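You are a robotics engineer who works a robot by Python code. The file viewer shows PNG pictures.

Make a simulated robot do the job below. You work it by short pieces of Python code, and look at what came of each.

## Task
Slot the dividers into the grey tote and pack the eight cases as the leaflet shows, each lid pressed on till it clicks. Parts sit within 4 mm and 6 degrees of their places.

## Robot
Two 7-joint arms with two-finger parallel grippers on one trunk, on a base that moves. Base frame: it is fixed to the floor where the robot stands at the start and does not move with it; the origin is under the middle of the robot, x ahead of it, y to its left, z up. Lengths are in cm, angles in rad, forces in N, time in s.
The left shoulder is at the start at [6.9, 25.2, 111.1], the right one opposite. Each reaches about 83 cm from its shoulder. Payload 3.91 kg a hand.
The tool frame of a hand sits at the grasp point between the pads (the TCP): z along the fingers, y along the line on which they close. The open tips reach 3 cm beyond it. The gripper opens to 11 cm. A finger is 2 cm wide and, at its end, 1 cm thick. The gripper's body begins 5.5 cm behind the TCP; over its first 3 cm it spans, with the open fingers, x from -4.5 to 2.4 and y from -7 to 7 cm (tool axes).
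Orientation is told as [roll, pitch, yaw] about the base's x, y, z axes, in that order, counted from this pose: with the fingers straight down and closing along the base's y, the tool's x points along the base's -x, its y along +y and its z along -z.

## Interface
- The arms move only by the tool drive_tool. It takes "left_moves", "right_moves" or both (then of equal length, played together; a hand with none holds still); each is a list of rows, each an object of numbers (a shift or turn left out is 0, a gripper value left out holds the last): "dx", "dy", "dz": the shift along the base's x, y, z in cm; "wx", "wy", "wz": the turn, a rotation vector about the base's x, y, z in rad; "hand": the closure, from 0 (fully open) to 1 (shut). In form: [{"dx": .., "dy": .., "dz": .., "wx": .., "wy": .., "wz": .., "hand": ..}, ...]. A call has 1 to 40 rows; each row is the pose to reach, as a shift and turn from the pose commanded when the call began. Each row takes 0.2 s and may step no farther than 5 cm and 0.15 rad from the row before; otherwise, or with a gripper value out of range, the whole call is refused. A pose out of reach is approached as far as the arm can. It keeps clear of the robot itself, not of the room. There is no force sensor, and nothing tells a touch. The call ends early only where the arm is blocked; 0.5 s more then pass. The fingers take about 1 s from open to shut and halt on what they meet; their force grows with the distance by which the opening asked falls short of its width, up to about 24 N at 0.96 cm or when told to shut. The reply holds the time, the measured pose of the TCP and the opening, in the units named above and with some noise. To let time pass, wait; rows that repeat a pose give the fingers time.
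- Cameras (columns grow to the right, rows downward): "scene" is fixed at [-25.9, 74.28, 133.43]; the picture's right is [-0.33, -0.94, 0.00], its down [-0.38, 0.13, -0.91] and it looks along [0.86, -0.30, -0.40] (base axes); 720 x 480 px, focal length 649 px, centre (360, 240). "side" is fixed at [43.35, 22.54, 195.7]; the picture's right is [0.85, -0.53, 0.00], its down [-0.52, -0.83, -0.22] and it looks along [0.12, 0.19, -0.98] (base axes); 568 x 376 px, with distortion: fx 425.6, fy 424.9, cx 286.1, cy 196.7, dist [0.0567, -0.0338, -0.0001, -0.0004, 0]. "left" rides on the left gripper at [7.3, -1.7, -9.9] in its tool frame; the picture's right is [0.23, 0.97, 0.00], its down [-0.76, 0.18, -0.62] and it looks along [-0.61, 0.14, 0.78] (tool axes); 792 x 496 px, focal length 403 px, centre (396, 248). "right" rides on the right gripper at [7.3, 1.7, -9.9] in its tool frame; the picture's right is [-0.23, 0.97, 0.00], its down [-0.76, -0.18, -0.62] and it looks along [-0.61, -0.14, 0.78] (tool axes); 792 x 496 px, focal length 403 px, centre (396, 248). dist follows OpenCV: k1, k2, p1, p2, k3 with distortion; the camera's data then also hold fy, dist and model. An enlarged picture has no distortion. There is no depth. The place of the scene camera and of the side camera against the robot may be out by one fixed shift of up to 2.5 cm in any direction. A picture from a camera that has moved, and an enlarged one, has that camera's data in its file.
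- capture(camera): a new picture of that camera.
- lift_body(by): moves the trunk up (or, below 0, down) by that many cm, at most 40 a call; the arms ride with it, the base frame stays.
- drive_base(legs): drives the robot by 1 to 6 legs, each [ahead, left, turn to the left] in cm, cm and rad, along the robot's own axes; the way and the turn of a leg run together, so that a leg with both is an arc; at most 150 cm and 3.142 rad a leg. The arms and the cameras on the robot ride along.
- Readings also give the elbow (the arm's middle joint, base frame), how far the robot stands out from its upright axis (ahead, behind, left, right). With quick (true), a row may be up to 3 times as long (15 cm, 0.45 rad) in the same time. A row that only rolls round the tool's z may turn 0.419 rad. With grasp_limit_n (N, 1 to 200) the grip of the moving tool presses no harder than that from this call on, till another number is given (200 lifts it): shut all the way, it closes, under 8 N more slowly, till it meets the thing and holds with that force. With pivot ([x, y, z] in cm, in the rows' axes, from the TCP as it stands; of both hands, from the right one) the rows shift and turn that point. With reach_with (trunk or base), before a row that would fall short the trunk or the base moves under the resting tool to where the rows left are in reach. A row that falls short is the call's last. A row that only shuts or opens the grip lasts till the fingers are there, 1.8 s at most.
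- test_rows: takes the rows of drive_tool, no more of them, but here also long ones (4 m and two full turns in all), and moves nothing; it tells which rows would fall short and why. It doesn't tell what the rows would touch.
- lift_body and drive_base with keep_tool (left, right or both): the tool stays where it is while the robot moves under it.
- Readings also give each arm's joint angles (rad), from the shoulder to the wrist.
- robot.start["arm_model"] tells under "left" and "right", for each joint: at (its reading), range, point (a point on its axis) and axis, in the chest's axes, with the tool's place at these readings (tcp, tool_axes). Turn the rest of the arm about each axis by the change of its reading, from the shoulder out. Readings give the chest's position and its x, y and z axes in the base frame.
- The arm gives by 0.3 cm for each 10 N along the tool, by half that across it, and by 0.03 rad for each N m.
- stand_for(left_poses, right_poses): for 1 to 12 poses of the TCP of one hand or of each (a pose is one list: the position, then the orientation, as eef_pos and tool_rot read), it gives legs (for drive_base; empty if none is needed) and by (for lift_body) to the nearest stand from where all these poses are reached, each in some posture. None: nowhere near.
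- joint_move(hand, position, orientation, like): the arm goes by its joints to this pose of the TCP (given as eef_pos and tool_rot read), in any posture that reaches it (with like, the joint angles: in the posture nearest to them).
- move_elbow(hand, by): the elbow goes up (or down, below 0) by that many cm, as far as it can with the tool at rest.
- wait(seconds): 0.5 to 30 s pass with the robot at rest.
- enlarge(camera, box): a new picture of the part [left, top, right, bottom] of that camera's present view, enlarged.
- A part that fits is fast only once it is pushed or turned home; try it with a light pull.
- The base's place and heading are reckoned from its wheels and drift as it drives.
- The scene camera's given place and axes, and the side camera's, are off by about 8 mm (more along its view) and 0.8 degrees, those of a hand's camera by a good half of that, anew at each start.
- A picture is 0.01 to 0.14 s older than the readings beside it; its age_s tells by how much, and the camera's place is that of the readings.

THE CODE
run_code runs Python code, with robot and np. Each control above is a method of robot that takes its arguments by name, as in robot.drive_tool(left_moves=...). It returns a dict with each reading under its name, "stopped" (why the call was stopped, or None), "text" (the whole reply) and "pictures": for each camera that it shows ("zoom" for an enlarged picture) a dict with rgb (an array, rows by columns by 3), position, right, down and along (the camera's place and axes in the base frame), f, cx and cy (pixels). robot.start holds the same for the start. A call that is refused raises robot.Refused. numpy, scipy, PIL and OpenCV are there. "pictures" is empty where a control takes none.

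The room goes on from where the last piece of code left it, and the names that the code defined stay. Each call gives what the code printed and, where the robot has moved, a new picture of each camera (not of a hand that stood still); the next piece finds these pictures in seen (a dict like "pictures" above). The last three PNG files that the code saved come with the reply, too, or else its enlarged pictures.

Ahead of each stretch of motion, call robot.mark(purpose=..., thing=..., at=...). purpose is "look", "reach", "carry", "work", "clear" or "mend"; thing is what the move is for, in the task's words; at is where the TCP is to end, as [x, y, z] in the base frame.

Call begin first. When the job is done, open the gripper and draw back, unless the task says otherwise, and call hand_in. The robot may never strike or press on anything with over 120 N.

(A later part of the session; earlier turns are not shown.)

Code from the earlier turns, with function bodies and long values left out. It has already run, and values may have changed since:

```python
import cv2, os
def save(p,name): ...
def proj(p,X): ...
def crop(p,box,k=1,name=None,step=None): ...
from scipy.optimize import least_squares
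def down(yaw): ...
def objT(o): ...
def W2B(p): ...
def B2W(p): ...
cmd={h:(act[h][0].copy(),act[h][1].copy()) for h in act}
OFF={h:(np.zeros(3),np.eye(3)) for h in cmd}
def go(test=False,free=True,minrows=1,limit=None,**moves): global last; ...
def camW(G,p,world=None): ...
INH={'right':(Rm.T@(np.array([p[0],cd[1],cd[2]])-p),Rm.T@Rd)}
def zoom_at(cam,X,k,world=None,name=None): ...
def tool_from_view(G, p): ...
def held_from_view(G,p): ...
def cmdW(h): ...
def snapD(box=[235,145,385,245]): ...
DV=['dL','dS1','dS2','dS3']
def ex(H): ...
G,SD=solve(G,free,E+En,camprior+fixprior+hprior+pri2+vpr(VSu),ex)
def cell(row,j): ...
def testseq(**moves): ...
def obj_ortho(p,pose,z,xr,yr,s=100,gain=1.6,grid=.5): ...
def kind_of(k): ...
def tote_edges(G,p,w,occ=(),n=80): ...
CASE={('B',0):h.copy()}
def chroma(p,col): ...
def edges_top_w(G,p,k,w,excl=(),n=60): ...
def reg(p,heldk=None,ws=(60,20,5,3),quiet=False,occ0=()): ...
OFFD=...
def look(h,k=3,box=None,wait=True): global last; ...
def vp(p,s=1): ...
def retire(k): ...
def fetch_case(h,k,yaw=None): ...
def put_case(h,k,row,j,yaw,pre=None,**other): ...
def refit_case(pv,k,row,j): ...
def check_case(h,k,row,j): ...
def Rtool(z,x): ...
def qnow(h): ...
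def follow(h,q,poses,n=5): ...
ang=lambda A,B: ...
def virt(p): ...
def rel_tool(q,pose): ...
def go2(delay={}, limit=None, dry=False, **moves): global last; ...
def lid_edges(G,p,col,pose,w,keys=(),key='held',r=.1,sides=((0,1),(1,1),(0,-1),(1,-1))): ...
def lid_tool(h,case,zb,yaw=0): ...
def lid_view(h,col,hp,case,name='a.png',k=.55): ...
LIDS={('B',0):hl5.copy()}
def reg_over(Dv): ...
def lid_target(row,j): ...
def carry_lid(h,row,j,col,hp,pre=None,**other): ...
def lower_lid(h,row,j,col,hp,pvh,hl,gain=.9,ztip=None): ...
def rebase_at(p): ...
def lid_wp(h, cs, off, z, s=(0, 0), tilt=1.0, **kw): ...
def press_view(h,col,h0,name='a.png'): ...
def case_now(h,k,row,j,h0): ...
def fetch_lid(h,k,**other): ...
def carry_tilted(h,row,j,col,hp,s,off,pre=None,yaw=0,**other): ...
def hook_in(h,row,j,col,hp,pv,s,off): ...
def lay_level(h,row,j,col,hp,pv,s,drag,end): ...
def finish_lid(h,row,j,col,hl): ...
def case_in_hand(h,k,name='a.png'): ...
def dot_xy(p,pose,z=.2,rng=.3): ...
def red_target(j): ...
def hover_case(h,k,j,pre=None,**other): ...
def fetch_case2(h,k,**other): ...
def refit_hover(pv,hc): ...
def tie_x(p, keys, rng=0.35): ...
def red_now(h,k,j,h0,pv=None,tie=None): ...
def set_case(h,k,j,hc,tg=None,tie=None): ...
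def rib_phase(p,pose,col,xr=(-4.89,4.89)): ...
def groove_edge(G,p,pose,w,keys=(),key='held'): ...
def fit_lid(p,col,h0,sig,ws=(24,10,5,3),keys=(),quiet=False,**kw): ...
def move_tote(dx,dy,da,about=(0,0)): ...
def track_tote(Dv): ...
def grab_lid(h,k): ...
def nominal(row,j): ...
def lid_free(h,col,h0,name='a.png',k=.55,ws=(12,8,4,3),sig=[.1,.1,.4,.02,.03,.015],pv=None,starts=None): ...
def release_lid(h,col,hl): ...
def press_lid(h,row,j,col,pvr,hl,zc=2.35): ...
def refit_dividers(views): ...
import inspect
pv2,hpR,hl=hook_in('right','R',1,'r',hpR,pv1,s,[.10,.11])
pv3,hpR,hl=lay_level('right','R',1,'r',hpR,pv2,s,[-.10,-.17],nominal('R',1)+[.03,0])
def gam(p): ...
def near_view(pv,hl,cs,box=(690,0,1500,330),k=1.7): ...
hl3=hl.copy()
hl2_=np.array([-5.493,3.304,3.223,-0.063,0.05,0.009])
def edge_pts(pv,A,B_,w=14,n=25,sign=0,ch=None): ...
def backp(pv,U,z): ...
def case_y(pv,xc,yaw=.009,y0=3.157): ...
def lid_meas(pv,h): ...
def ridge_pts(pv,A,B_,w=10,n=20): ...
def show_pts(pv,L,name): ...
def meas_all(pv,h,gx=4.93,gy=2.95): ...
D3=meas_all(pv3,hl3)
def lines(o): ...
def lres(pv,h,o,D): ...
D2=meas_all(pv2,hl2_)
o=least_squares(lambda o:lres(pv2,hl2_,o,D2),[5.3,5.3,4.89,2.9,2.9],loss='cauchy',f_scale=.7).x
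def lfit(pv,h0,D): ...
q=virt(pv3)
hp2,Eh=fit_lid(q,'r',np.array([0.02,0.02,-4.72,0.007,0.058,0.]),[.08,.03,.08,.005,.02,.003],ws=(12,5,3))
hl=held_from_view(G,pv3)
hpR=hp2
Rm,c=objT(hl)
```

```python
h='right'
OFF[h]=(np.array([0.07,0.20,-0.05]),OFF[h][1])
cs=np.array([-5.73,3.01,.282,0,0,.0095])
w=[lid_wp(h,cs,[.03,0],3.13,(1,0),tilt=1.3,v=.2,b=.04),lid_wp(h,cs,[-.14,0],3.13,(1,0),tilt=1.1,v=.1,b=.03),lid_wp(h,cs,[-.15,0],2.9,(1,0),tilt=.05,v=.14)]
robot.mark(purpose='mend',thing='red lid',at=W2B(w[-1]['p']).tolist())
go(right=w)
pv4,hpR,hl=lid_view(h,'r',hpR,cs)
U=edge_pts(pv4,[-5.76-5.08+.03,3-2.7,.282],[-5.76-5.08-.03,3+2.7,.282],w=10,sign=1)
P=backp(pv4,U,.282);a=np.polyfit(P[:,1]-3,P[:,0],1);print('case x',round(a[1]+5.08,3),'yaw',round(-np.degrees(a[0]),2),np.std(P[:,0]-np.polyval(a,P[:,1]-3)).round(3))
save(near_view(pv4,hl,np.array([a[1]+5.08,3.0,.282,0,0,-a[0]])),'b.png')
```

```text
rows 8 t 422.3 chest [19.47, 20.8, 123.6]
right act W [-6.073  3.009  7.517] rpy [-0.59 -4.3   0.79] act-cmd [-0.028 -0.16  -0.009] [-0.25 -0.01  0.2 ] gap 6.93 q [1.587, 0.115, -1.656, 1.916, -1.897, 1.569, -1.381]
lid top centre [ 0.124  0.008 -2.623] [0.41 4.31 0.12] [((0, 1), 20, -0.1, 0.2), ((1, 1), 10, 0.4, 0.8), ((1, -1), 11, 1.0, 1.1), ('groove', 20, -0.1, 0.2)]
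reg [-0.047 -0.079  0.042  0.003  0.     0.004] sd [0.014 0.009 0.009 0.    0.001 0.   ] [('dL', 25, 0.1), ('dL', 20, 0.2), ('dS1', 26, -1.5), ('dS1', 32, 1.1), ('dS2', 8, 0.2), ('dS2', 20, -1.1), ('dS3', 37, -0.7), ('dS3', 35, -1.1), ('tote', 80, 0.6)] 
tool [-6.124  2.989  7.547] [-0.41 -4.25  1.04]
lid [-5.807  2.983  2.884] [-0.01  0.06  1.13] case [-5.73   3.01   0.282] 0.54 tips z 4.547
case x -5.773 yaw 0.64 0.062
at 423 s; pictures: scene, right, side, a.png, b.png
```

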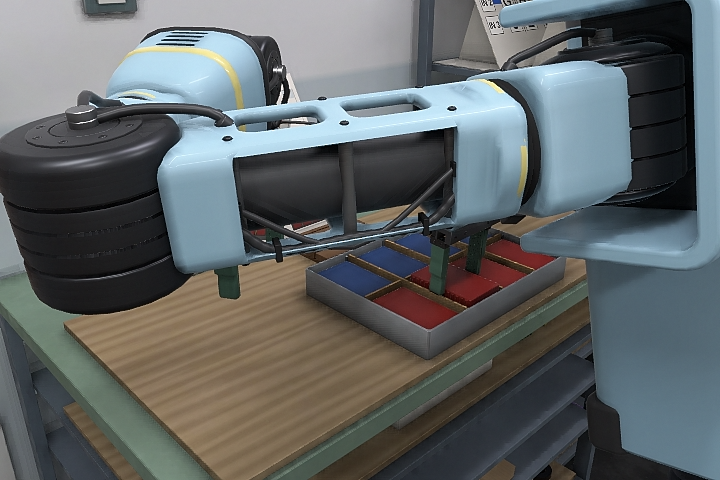

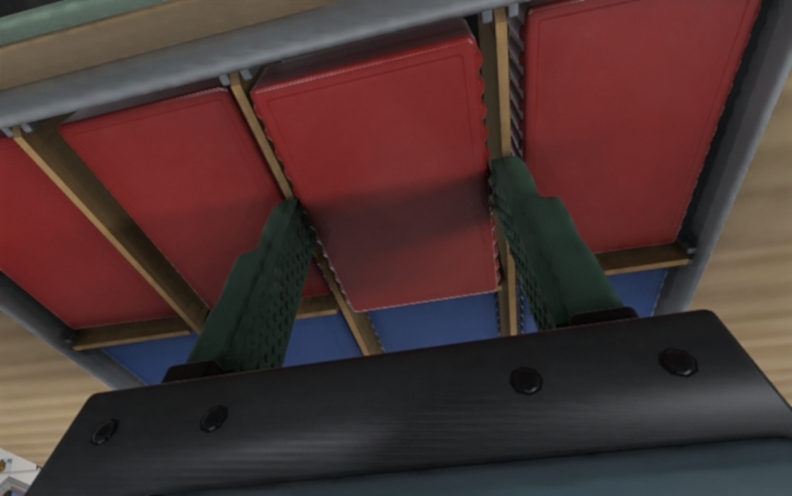

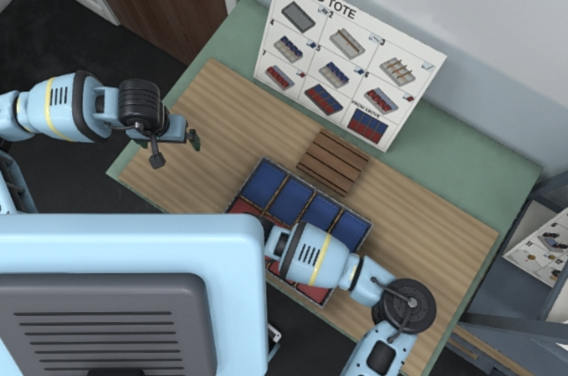

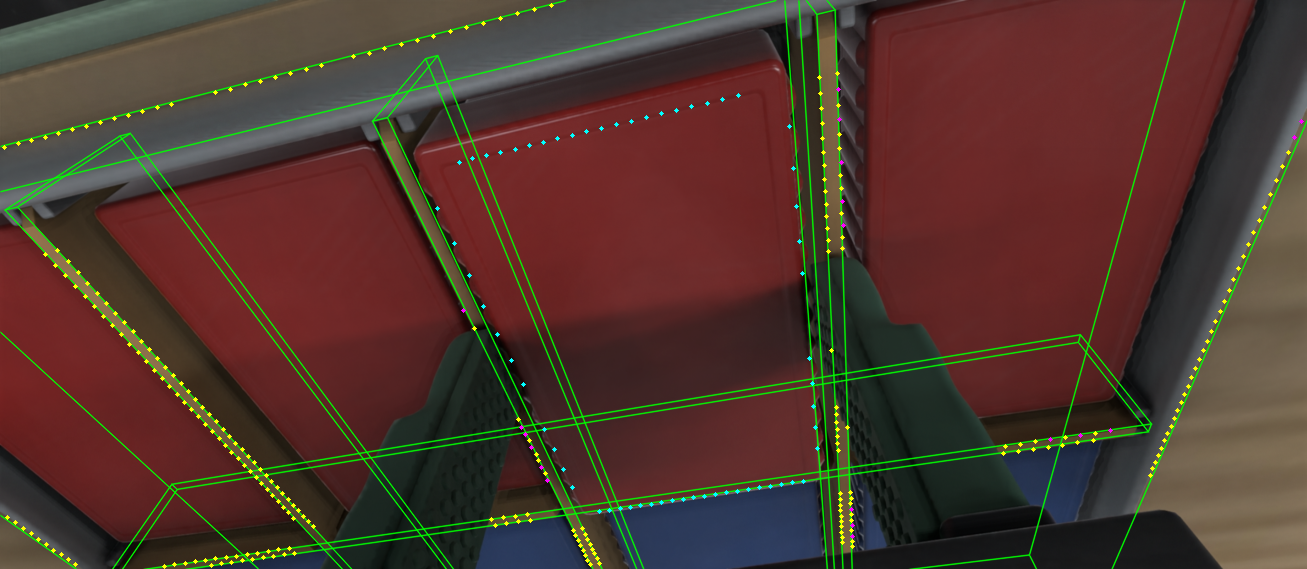

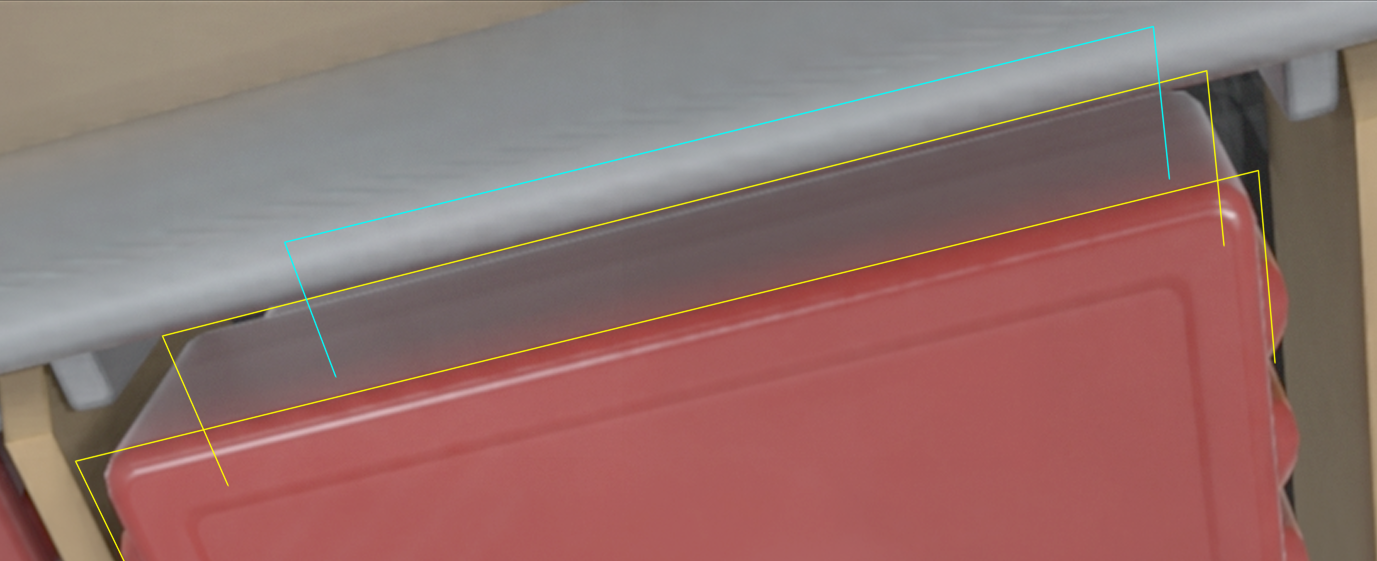

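```python
rebase_at(pv4)
n=nominal('R',1);cs=np.array([n[0]+.03,n[1],.282,0,0,.0095])
w=[lid_wp(h,cs,[-.17,-.11],2.78,v=.15,b=.05),lid_wp(h,cs,[0,0],2.68,v=.18)]
robot.mark(purpose='carry',thing='red lid',at=W2B(w[-1]['p']).tolist())
go(right=w)
pv5,hpR,hl=lid_view(h,'r',hpR,cs)
```

```text
rows 4 t 423.8 chest [19.44, 20.79, 123.6]
right act W [-6.103  3.154  7.331] rpy [-0.58 -4.26  0.21] act-cmd [-0.233 -0.135  0.01 ] [-0.25  0.09  0.21] gap 6.93 q [1.581, 0.112, -1.658, 1.904, -1.901, 1.567, -1.375]
lid top centre [ 0.135  0.01  -2.643] [0.37 4.11 0.09] [((0, 1), 20, -0.1, 0.1), ((1, 1), 9, 0.5, 0.8), ((1, -1), 12, 0.4, 1.0), ('groove', 20, -0.0, 0.1)]
reg [ 0.104 -0.027  0.018  0.003  0.001  0.001] sd [0.014 0.008 0.009 0.    0.001 0.   ] [('dL', 19, 0.7), ('dL', 15, -0.1), ('dS1', 19, -1.8), ('dS1', 32, 1.1), ('dS2', 33, 0.7), ('dS2', 20, -0.9), ('dS3', 37, -1.0), ('dS3', 35, -0.6), ('tote', 74, 0.4)] 
tool [-5.995  3.154  7.329] [-0.4  -4.23  0.28]
lid [-5.661  3.146  2.647] [-0.03 -0.12  0.35] case [-5.628  3.101  0.282] 0.54 tips z 4.329
at 424 s; pictures: scene, side, a.png
```

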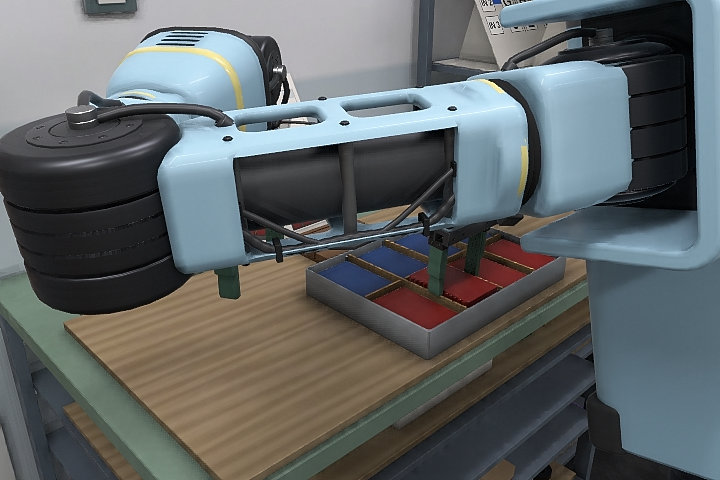

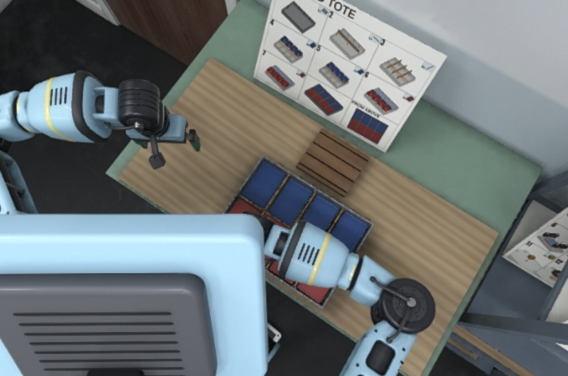

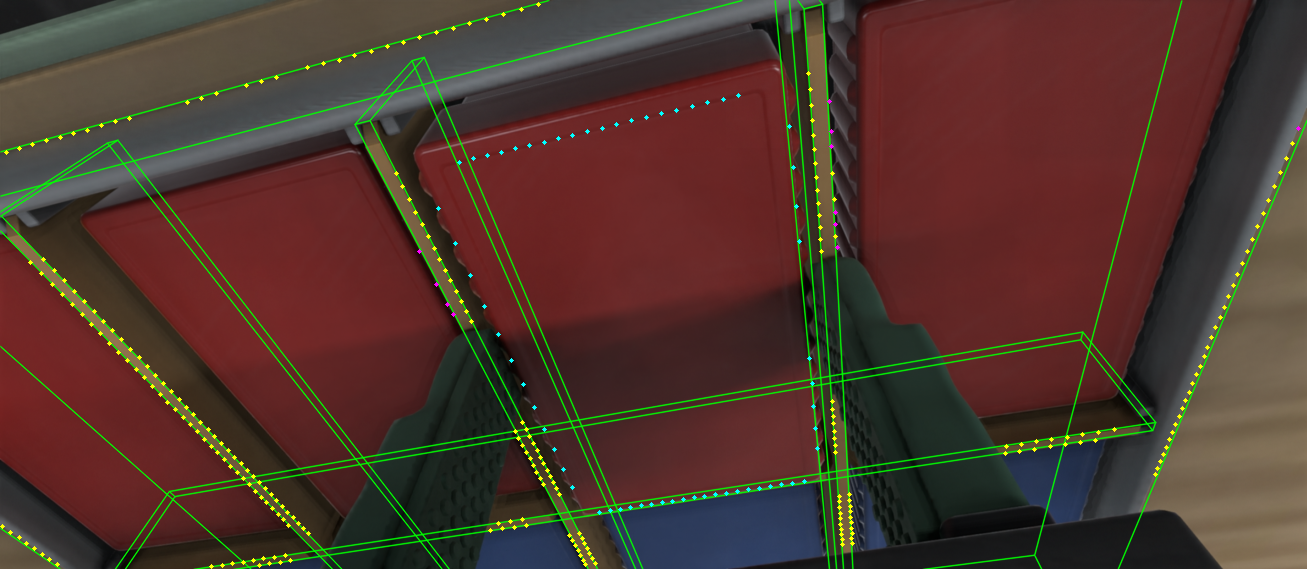

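```python
pvp,hl6=finish_lid('right','R',1,'r',hl)
print(hl6)
```

```text
right act W [-6.08   3.134  7.331] rpy [-0.55 -4.26  0.2 ] act-cmd [-0.21  -0.155  0.01 ] [-0.23  0.09  0.19] gap 7.56 q [1.581, 0.113, -1.656, 1.906, -1.901, 1.566, -1.375]
reg [ 0.095 -0.054  0.015  0.003  0.001  0.002] sd [0.014 0.008 0.009 0.    0.001 0.   ] [('dL', 35, 0.6), ('dL', 30, -0.4), ('dS1', 23, -1.8), ('dS1', 40, 1.0), ('dS2', 34, 1.1), ('dS2', 19, -1.5), ('dS3', 37, -1.2), ('dS3', 35, -0.6), ('tote', 74, 0.6)] 
tool [-5.988  3.13   7.332] [-0.36 -4.21  0.3 ]
lid top centre [-5.629  3.129  3.758] [0.61 2.39 0.58] [(20, -0.0), (10, -0.2), (12, -0.2), (20, -0.0)] score 52
rows 11 t 427.3 chest [19.38, 20.59, 123.55]
right act W [-5.622  3.246  6.531] rpy [-0.21 -0.24  0.17] act-cmd [-0.08  -0.042  1.192] [-0.24 -0.1  -0.04] gap 3.56 q [1.555, 0.115, -1.648, 1.845, -1.854, 1.546, -1.442]
reg [-0.122 -0.133 -0.112  0.002 -0.002  0.004] sd [0.016 0.008 0.01  0.    0.001 0.   ] [('dL', 28, 0.6), ('dL', 28, -0.4), ('dS1', 24, -1.9), ('dS1', 22, 0.3), ('dS2', 20, 1.8), ('dS3', 36, -1.1), ('dS3', 34, -0.6), ('tote', 59, 0.8)] 
tool [-5.709  3.19   6.427] [-0.1  -0.32  0.39]
lid top centre [-5.651  3.152  3.409] [ 0.03 -0.12  0.37] [(16, -0.0), (7, 0.0), (6, 0.1), (20, 0.0)] score 48
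tips z 3.427 cmd 2.350 force ~36 N
off nominal [0.011 0.053]
[-5.647  3.153  1.353  0.001 -0.002  0.006]
at 428 s; pictures: scene, right, side, a.png
```

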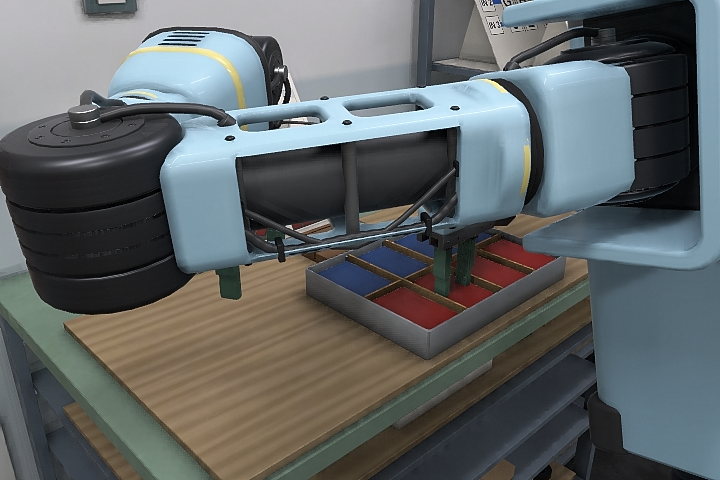

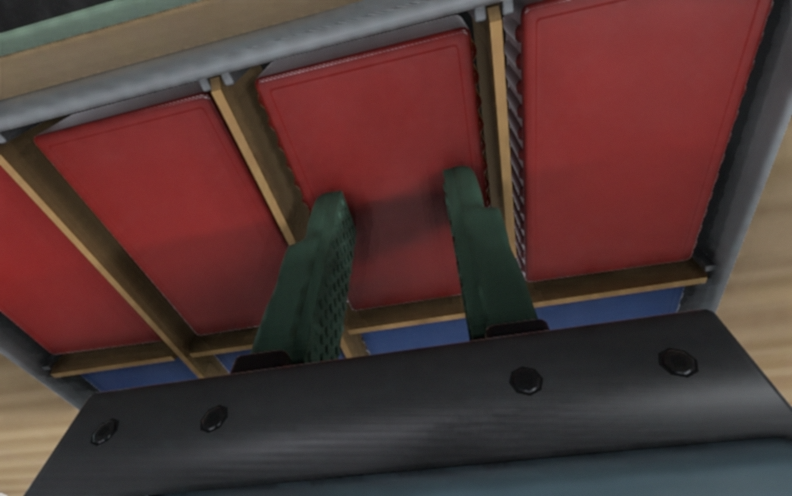

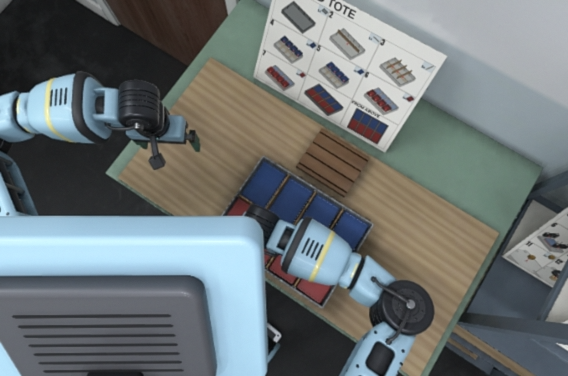

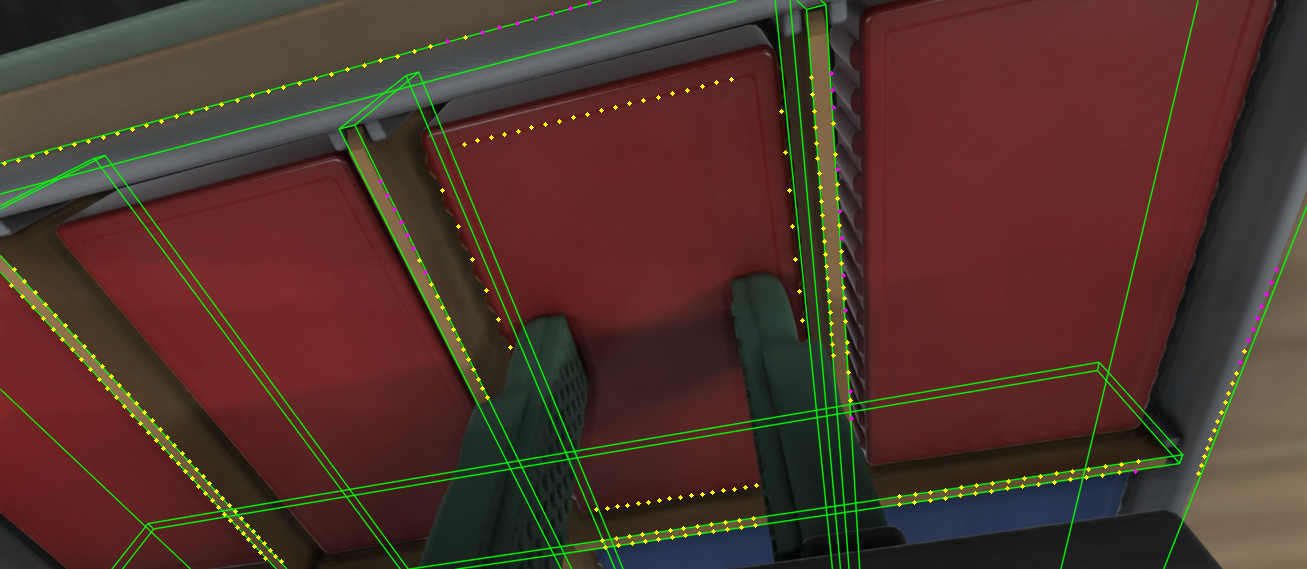

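```python
h='right';OFF[h]=OFFD[h];p,Rm=cmdW(h)
w=[dict(p=[p[0],p[1],6.8],v=1.0,b=.3),dict(p=[p[0],p[1],11.5],v=2.6,b=2.0),dict(p=[-2,-31,18],R=down(0),g=0)]
robot.mark(purpose='clear',thing='red lid',at=W2B([-2,-31,18]).tolist())
if testseq(right=w): go2(right=w)
Dv=snapD([225,145,390,312]);Dv['vk']='v_final';G['v_final']=np.zeros(6)
Ev=reg_over(Dv)
save(Dv,'a.png')
for k in sorted(LIDS): print(k,LIDS[k][:3].round(2),np.degrees(LIDS[k][3:]).round(1),(LIDS[k][:2]-nominal(*k)).round(2))
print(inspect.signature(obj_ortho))
```

```text
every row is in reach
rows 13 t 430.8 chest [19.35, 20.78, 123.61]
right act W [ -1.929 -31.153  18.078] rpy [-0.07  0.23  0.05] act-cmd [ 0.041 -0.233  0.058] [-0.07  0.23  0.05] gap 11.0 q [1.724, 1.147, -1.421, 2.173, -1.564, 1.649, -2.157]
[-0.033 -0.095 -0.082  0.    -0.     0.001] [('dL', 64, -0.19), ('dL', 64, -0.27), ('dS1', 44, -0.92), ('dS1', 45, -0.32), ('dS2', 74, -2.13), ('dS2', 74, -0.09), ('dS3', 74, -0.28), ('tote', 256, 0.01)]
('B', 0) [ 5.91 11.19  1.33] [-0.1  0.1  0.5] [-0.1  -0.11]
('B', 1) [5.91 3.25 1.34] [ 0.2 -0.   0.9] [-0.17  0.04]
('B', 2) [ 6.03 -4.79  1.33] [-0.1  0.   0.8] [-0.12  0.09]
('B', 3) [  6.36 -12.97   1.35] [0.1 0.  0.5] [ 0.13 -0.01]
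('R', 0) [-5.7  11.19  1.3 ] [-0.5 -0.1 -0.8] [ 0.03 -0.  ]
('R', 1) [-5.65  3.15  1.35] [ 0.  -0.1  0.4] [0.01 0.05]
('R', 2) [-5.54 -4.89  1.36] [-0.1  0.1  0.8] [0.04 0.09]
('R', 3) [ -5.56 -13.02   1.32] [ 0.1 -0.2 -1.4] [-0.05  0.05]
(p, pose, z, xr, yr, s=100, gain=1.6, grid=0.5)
at 431 s; pictures: scene, right, side, a.png
```

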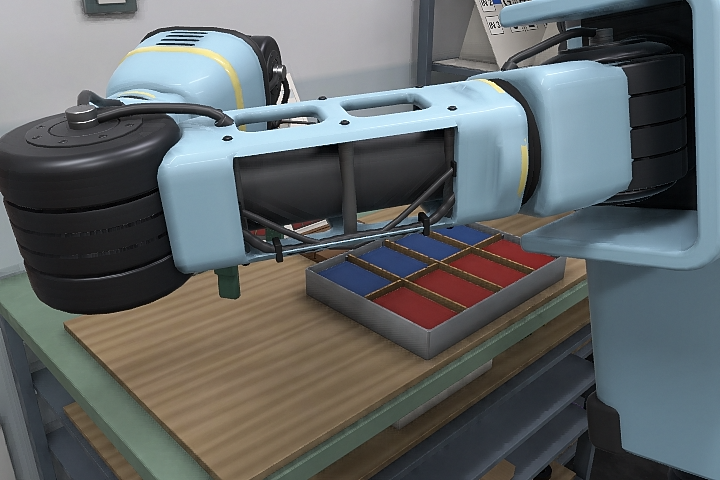

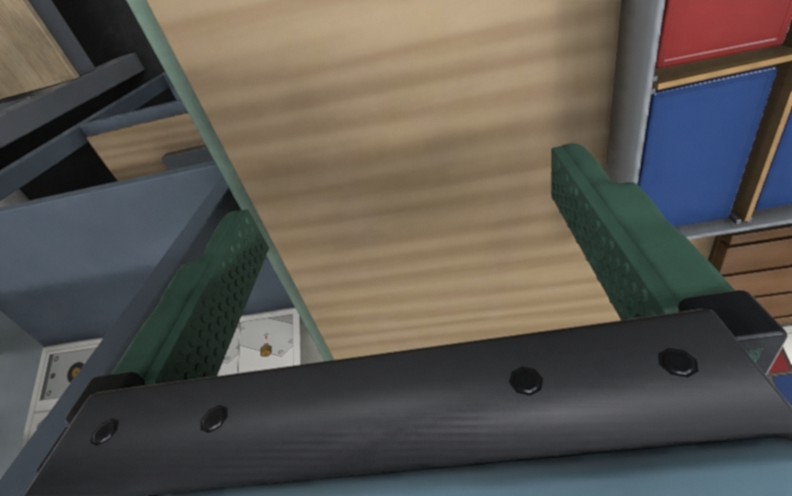

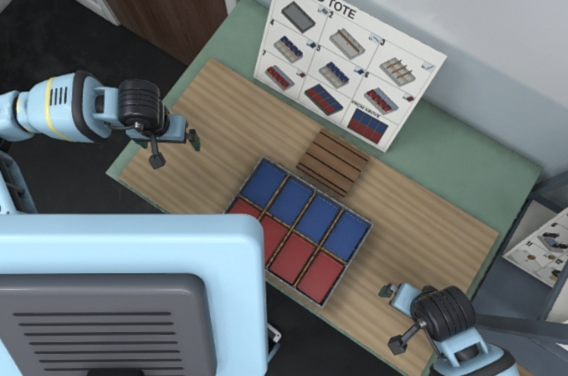

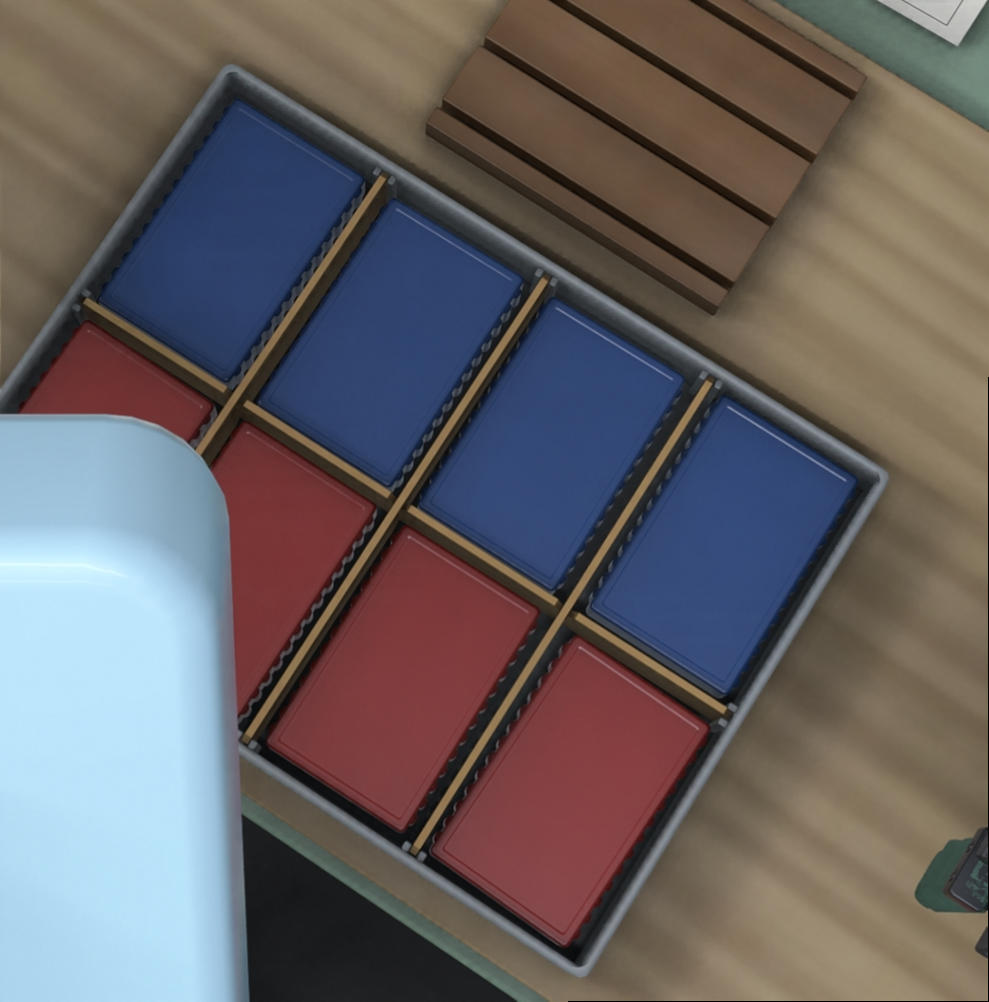

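```python
zs=zoom_at('scene',[0.2,-0.9,3.4],2.6)
im=cv2.resize(zs['rgb'],None,fx=2,fy=2,interpolation=cv2.INTER_CUBIC);save(im,'a.png')
t=G['tote'];o_=obj_ortho(Dv,np.array([t[0],t[1],0,0,0,t[2]]),3.4,(-13,13),(-17.5,17.5),s=36,gain=1.4,grid=100)
save(o_,'b.png')
zl=robot.enlarge(camera='side',box=[245,0,455,155])['pictures']['zoom'];save(cv2.resize(zl['rgb'],None,fx=2,fy=2,interpolation=cv2.INTER_CUBIC),'c.png')
for k in sorted(LIDS):
    col='b' if k[0]=='B' else 'r'
    try:
        hh,E=fit_lid(Dv,col,LIDS[k].copy(),[.3,.3,.01,.002,.002,.05],ws=(6,4,3),keys=DV+['tote'],quiet=True)
        print(k,(hh[:2]-nominal(*k)).round(2),round(np.degrees(hh[5]-t[2]),1),[len(e['q']) for e in E])
    except Exception as e: print(k,'err',e)
```

```text
('B', 0) [-0.15 -0.07] 0.0 [20, 12, 12, 5]
('B', 1) [-0.2 -0. ] 0.2 [20, 12, 12, 11]
('B', 2) [-0.16  0.11] 0.3 [20, 12, 12, 20]
('B', 3) [0.1  0.02] -0.0 [20, 12, 12, 20]
('R', 0) [ 0.04 -0.04] -1.1 [20, 5, 2]
('R', 1) [ 0.1 -0. ] -0.2 [20, 2, 12]
('R', 2) [0.09 0.06] 0.3 [20, 12, 12, 20]
('R', 3) [-0.02  0.05] -1.9 [20, 12, 12, 20]
at 431 s; pictures: a.png, b.png, c.png
```

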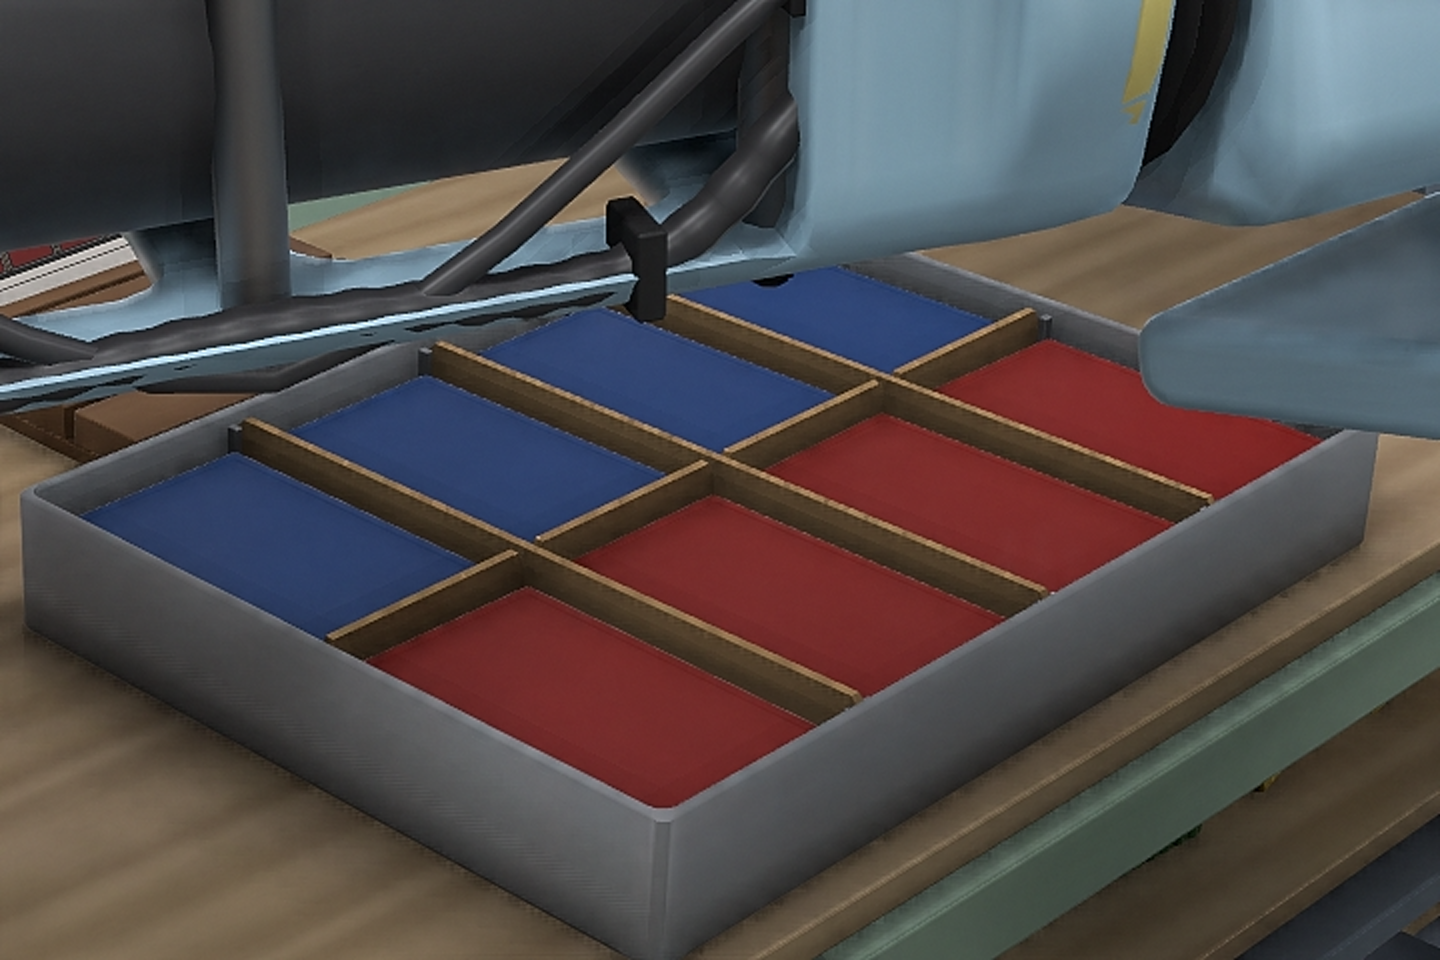

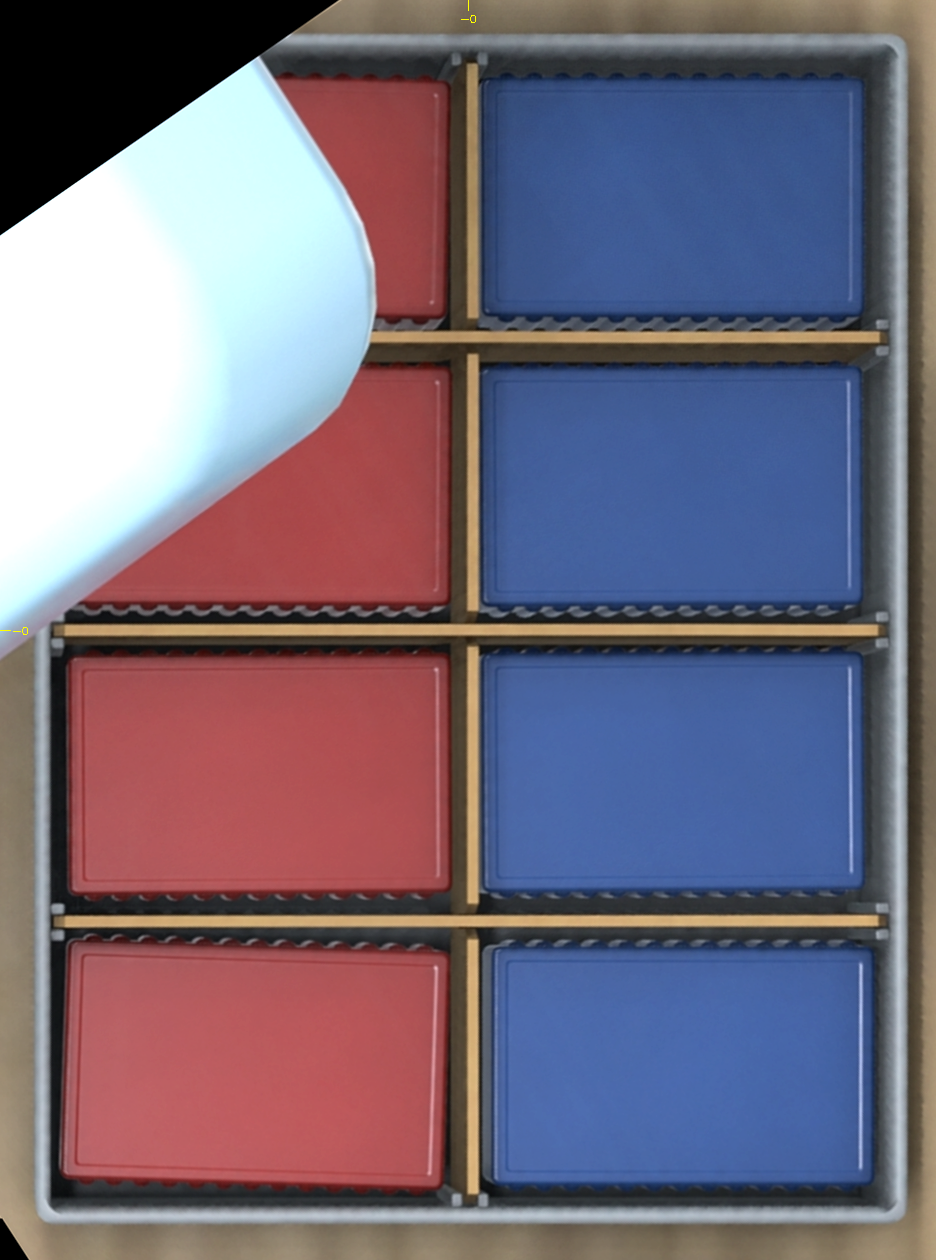

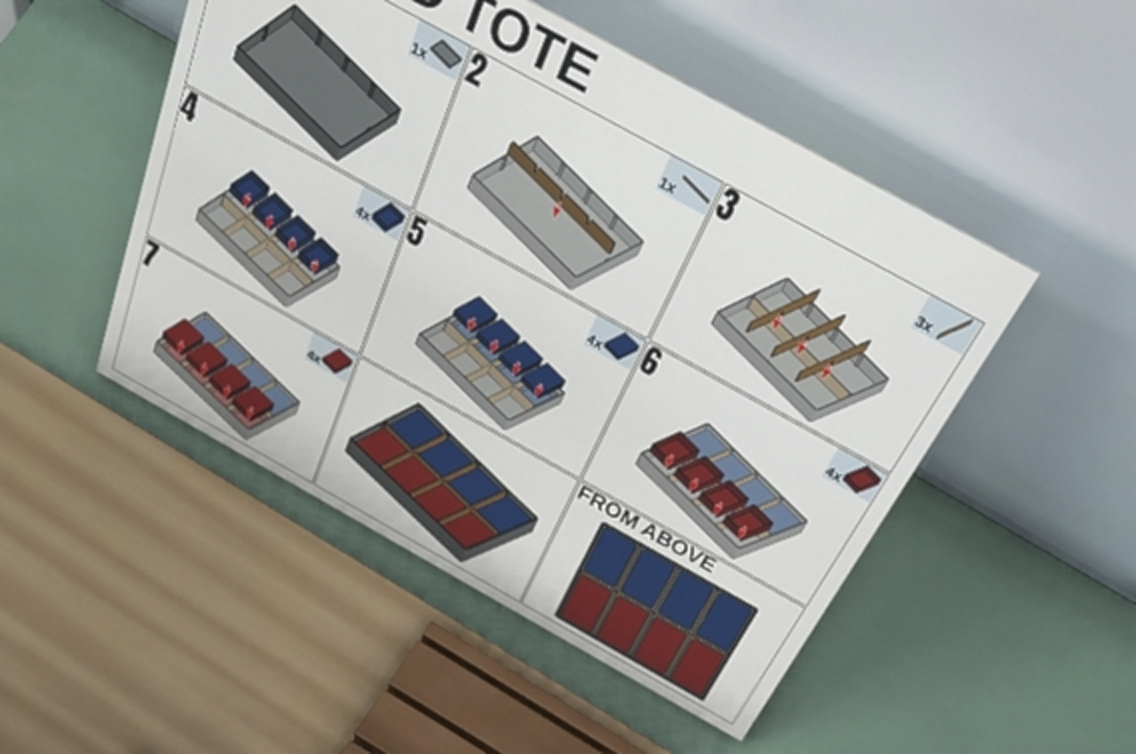

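Request:
hand_in()

```text
Handed in.
```

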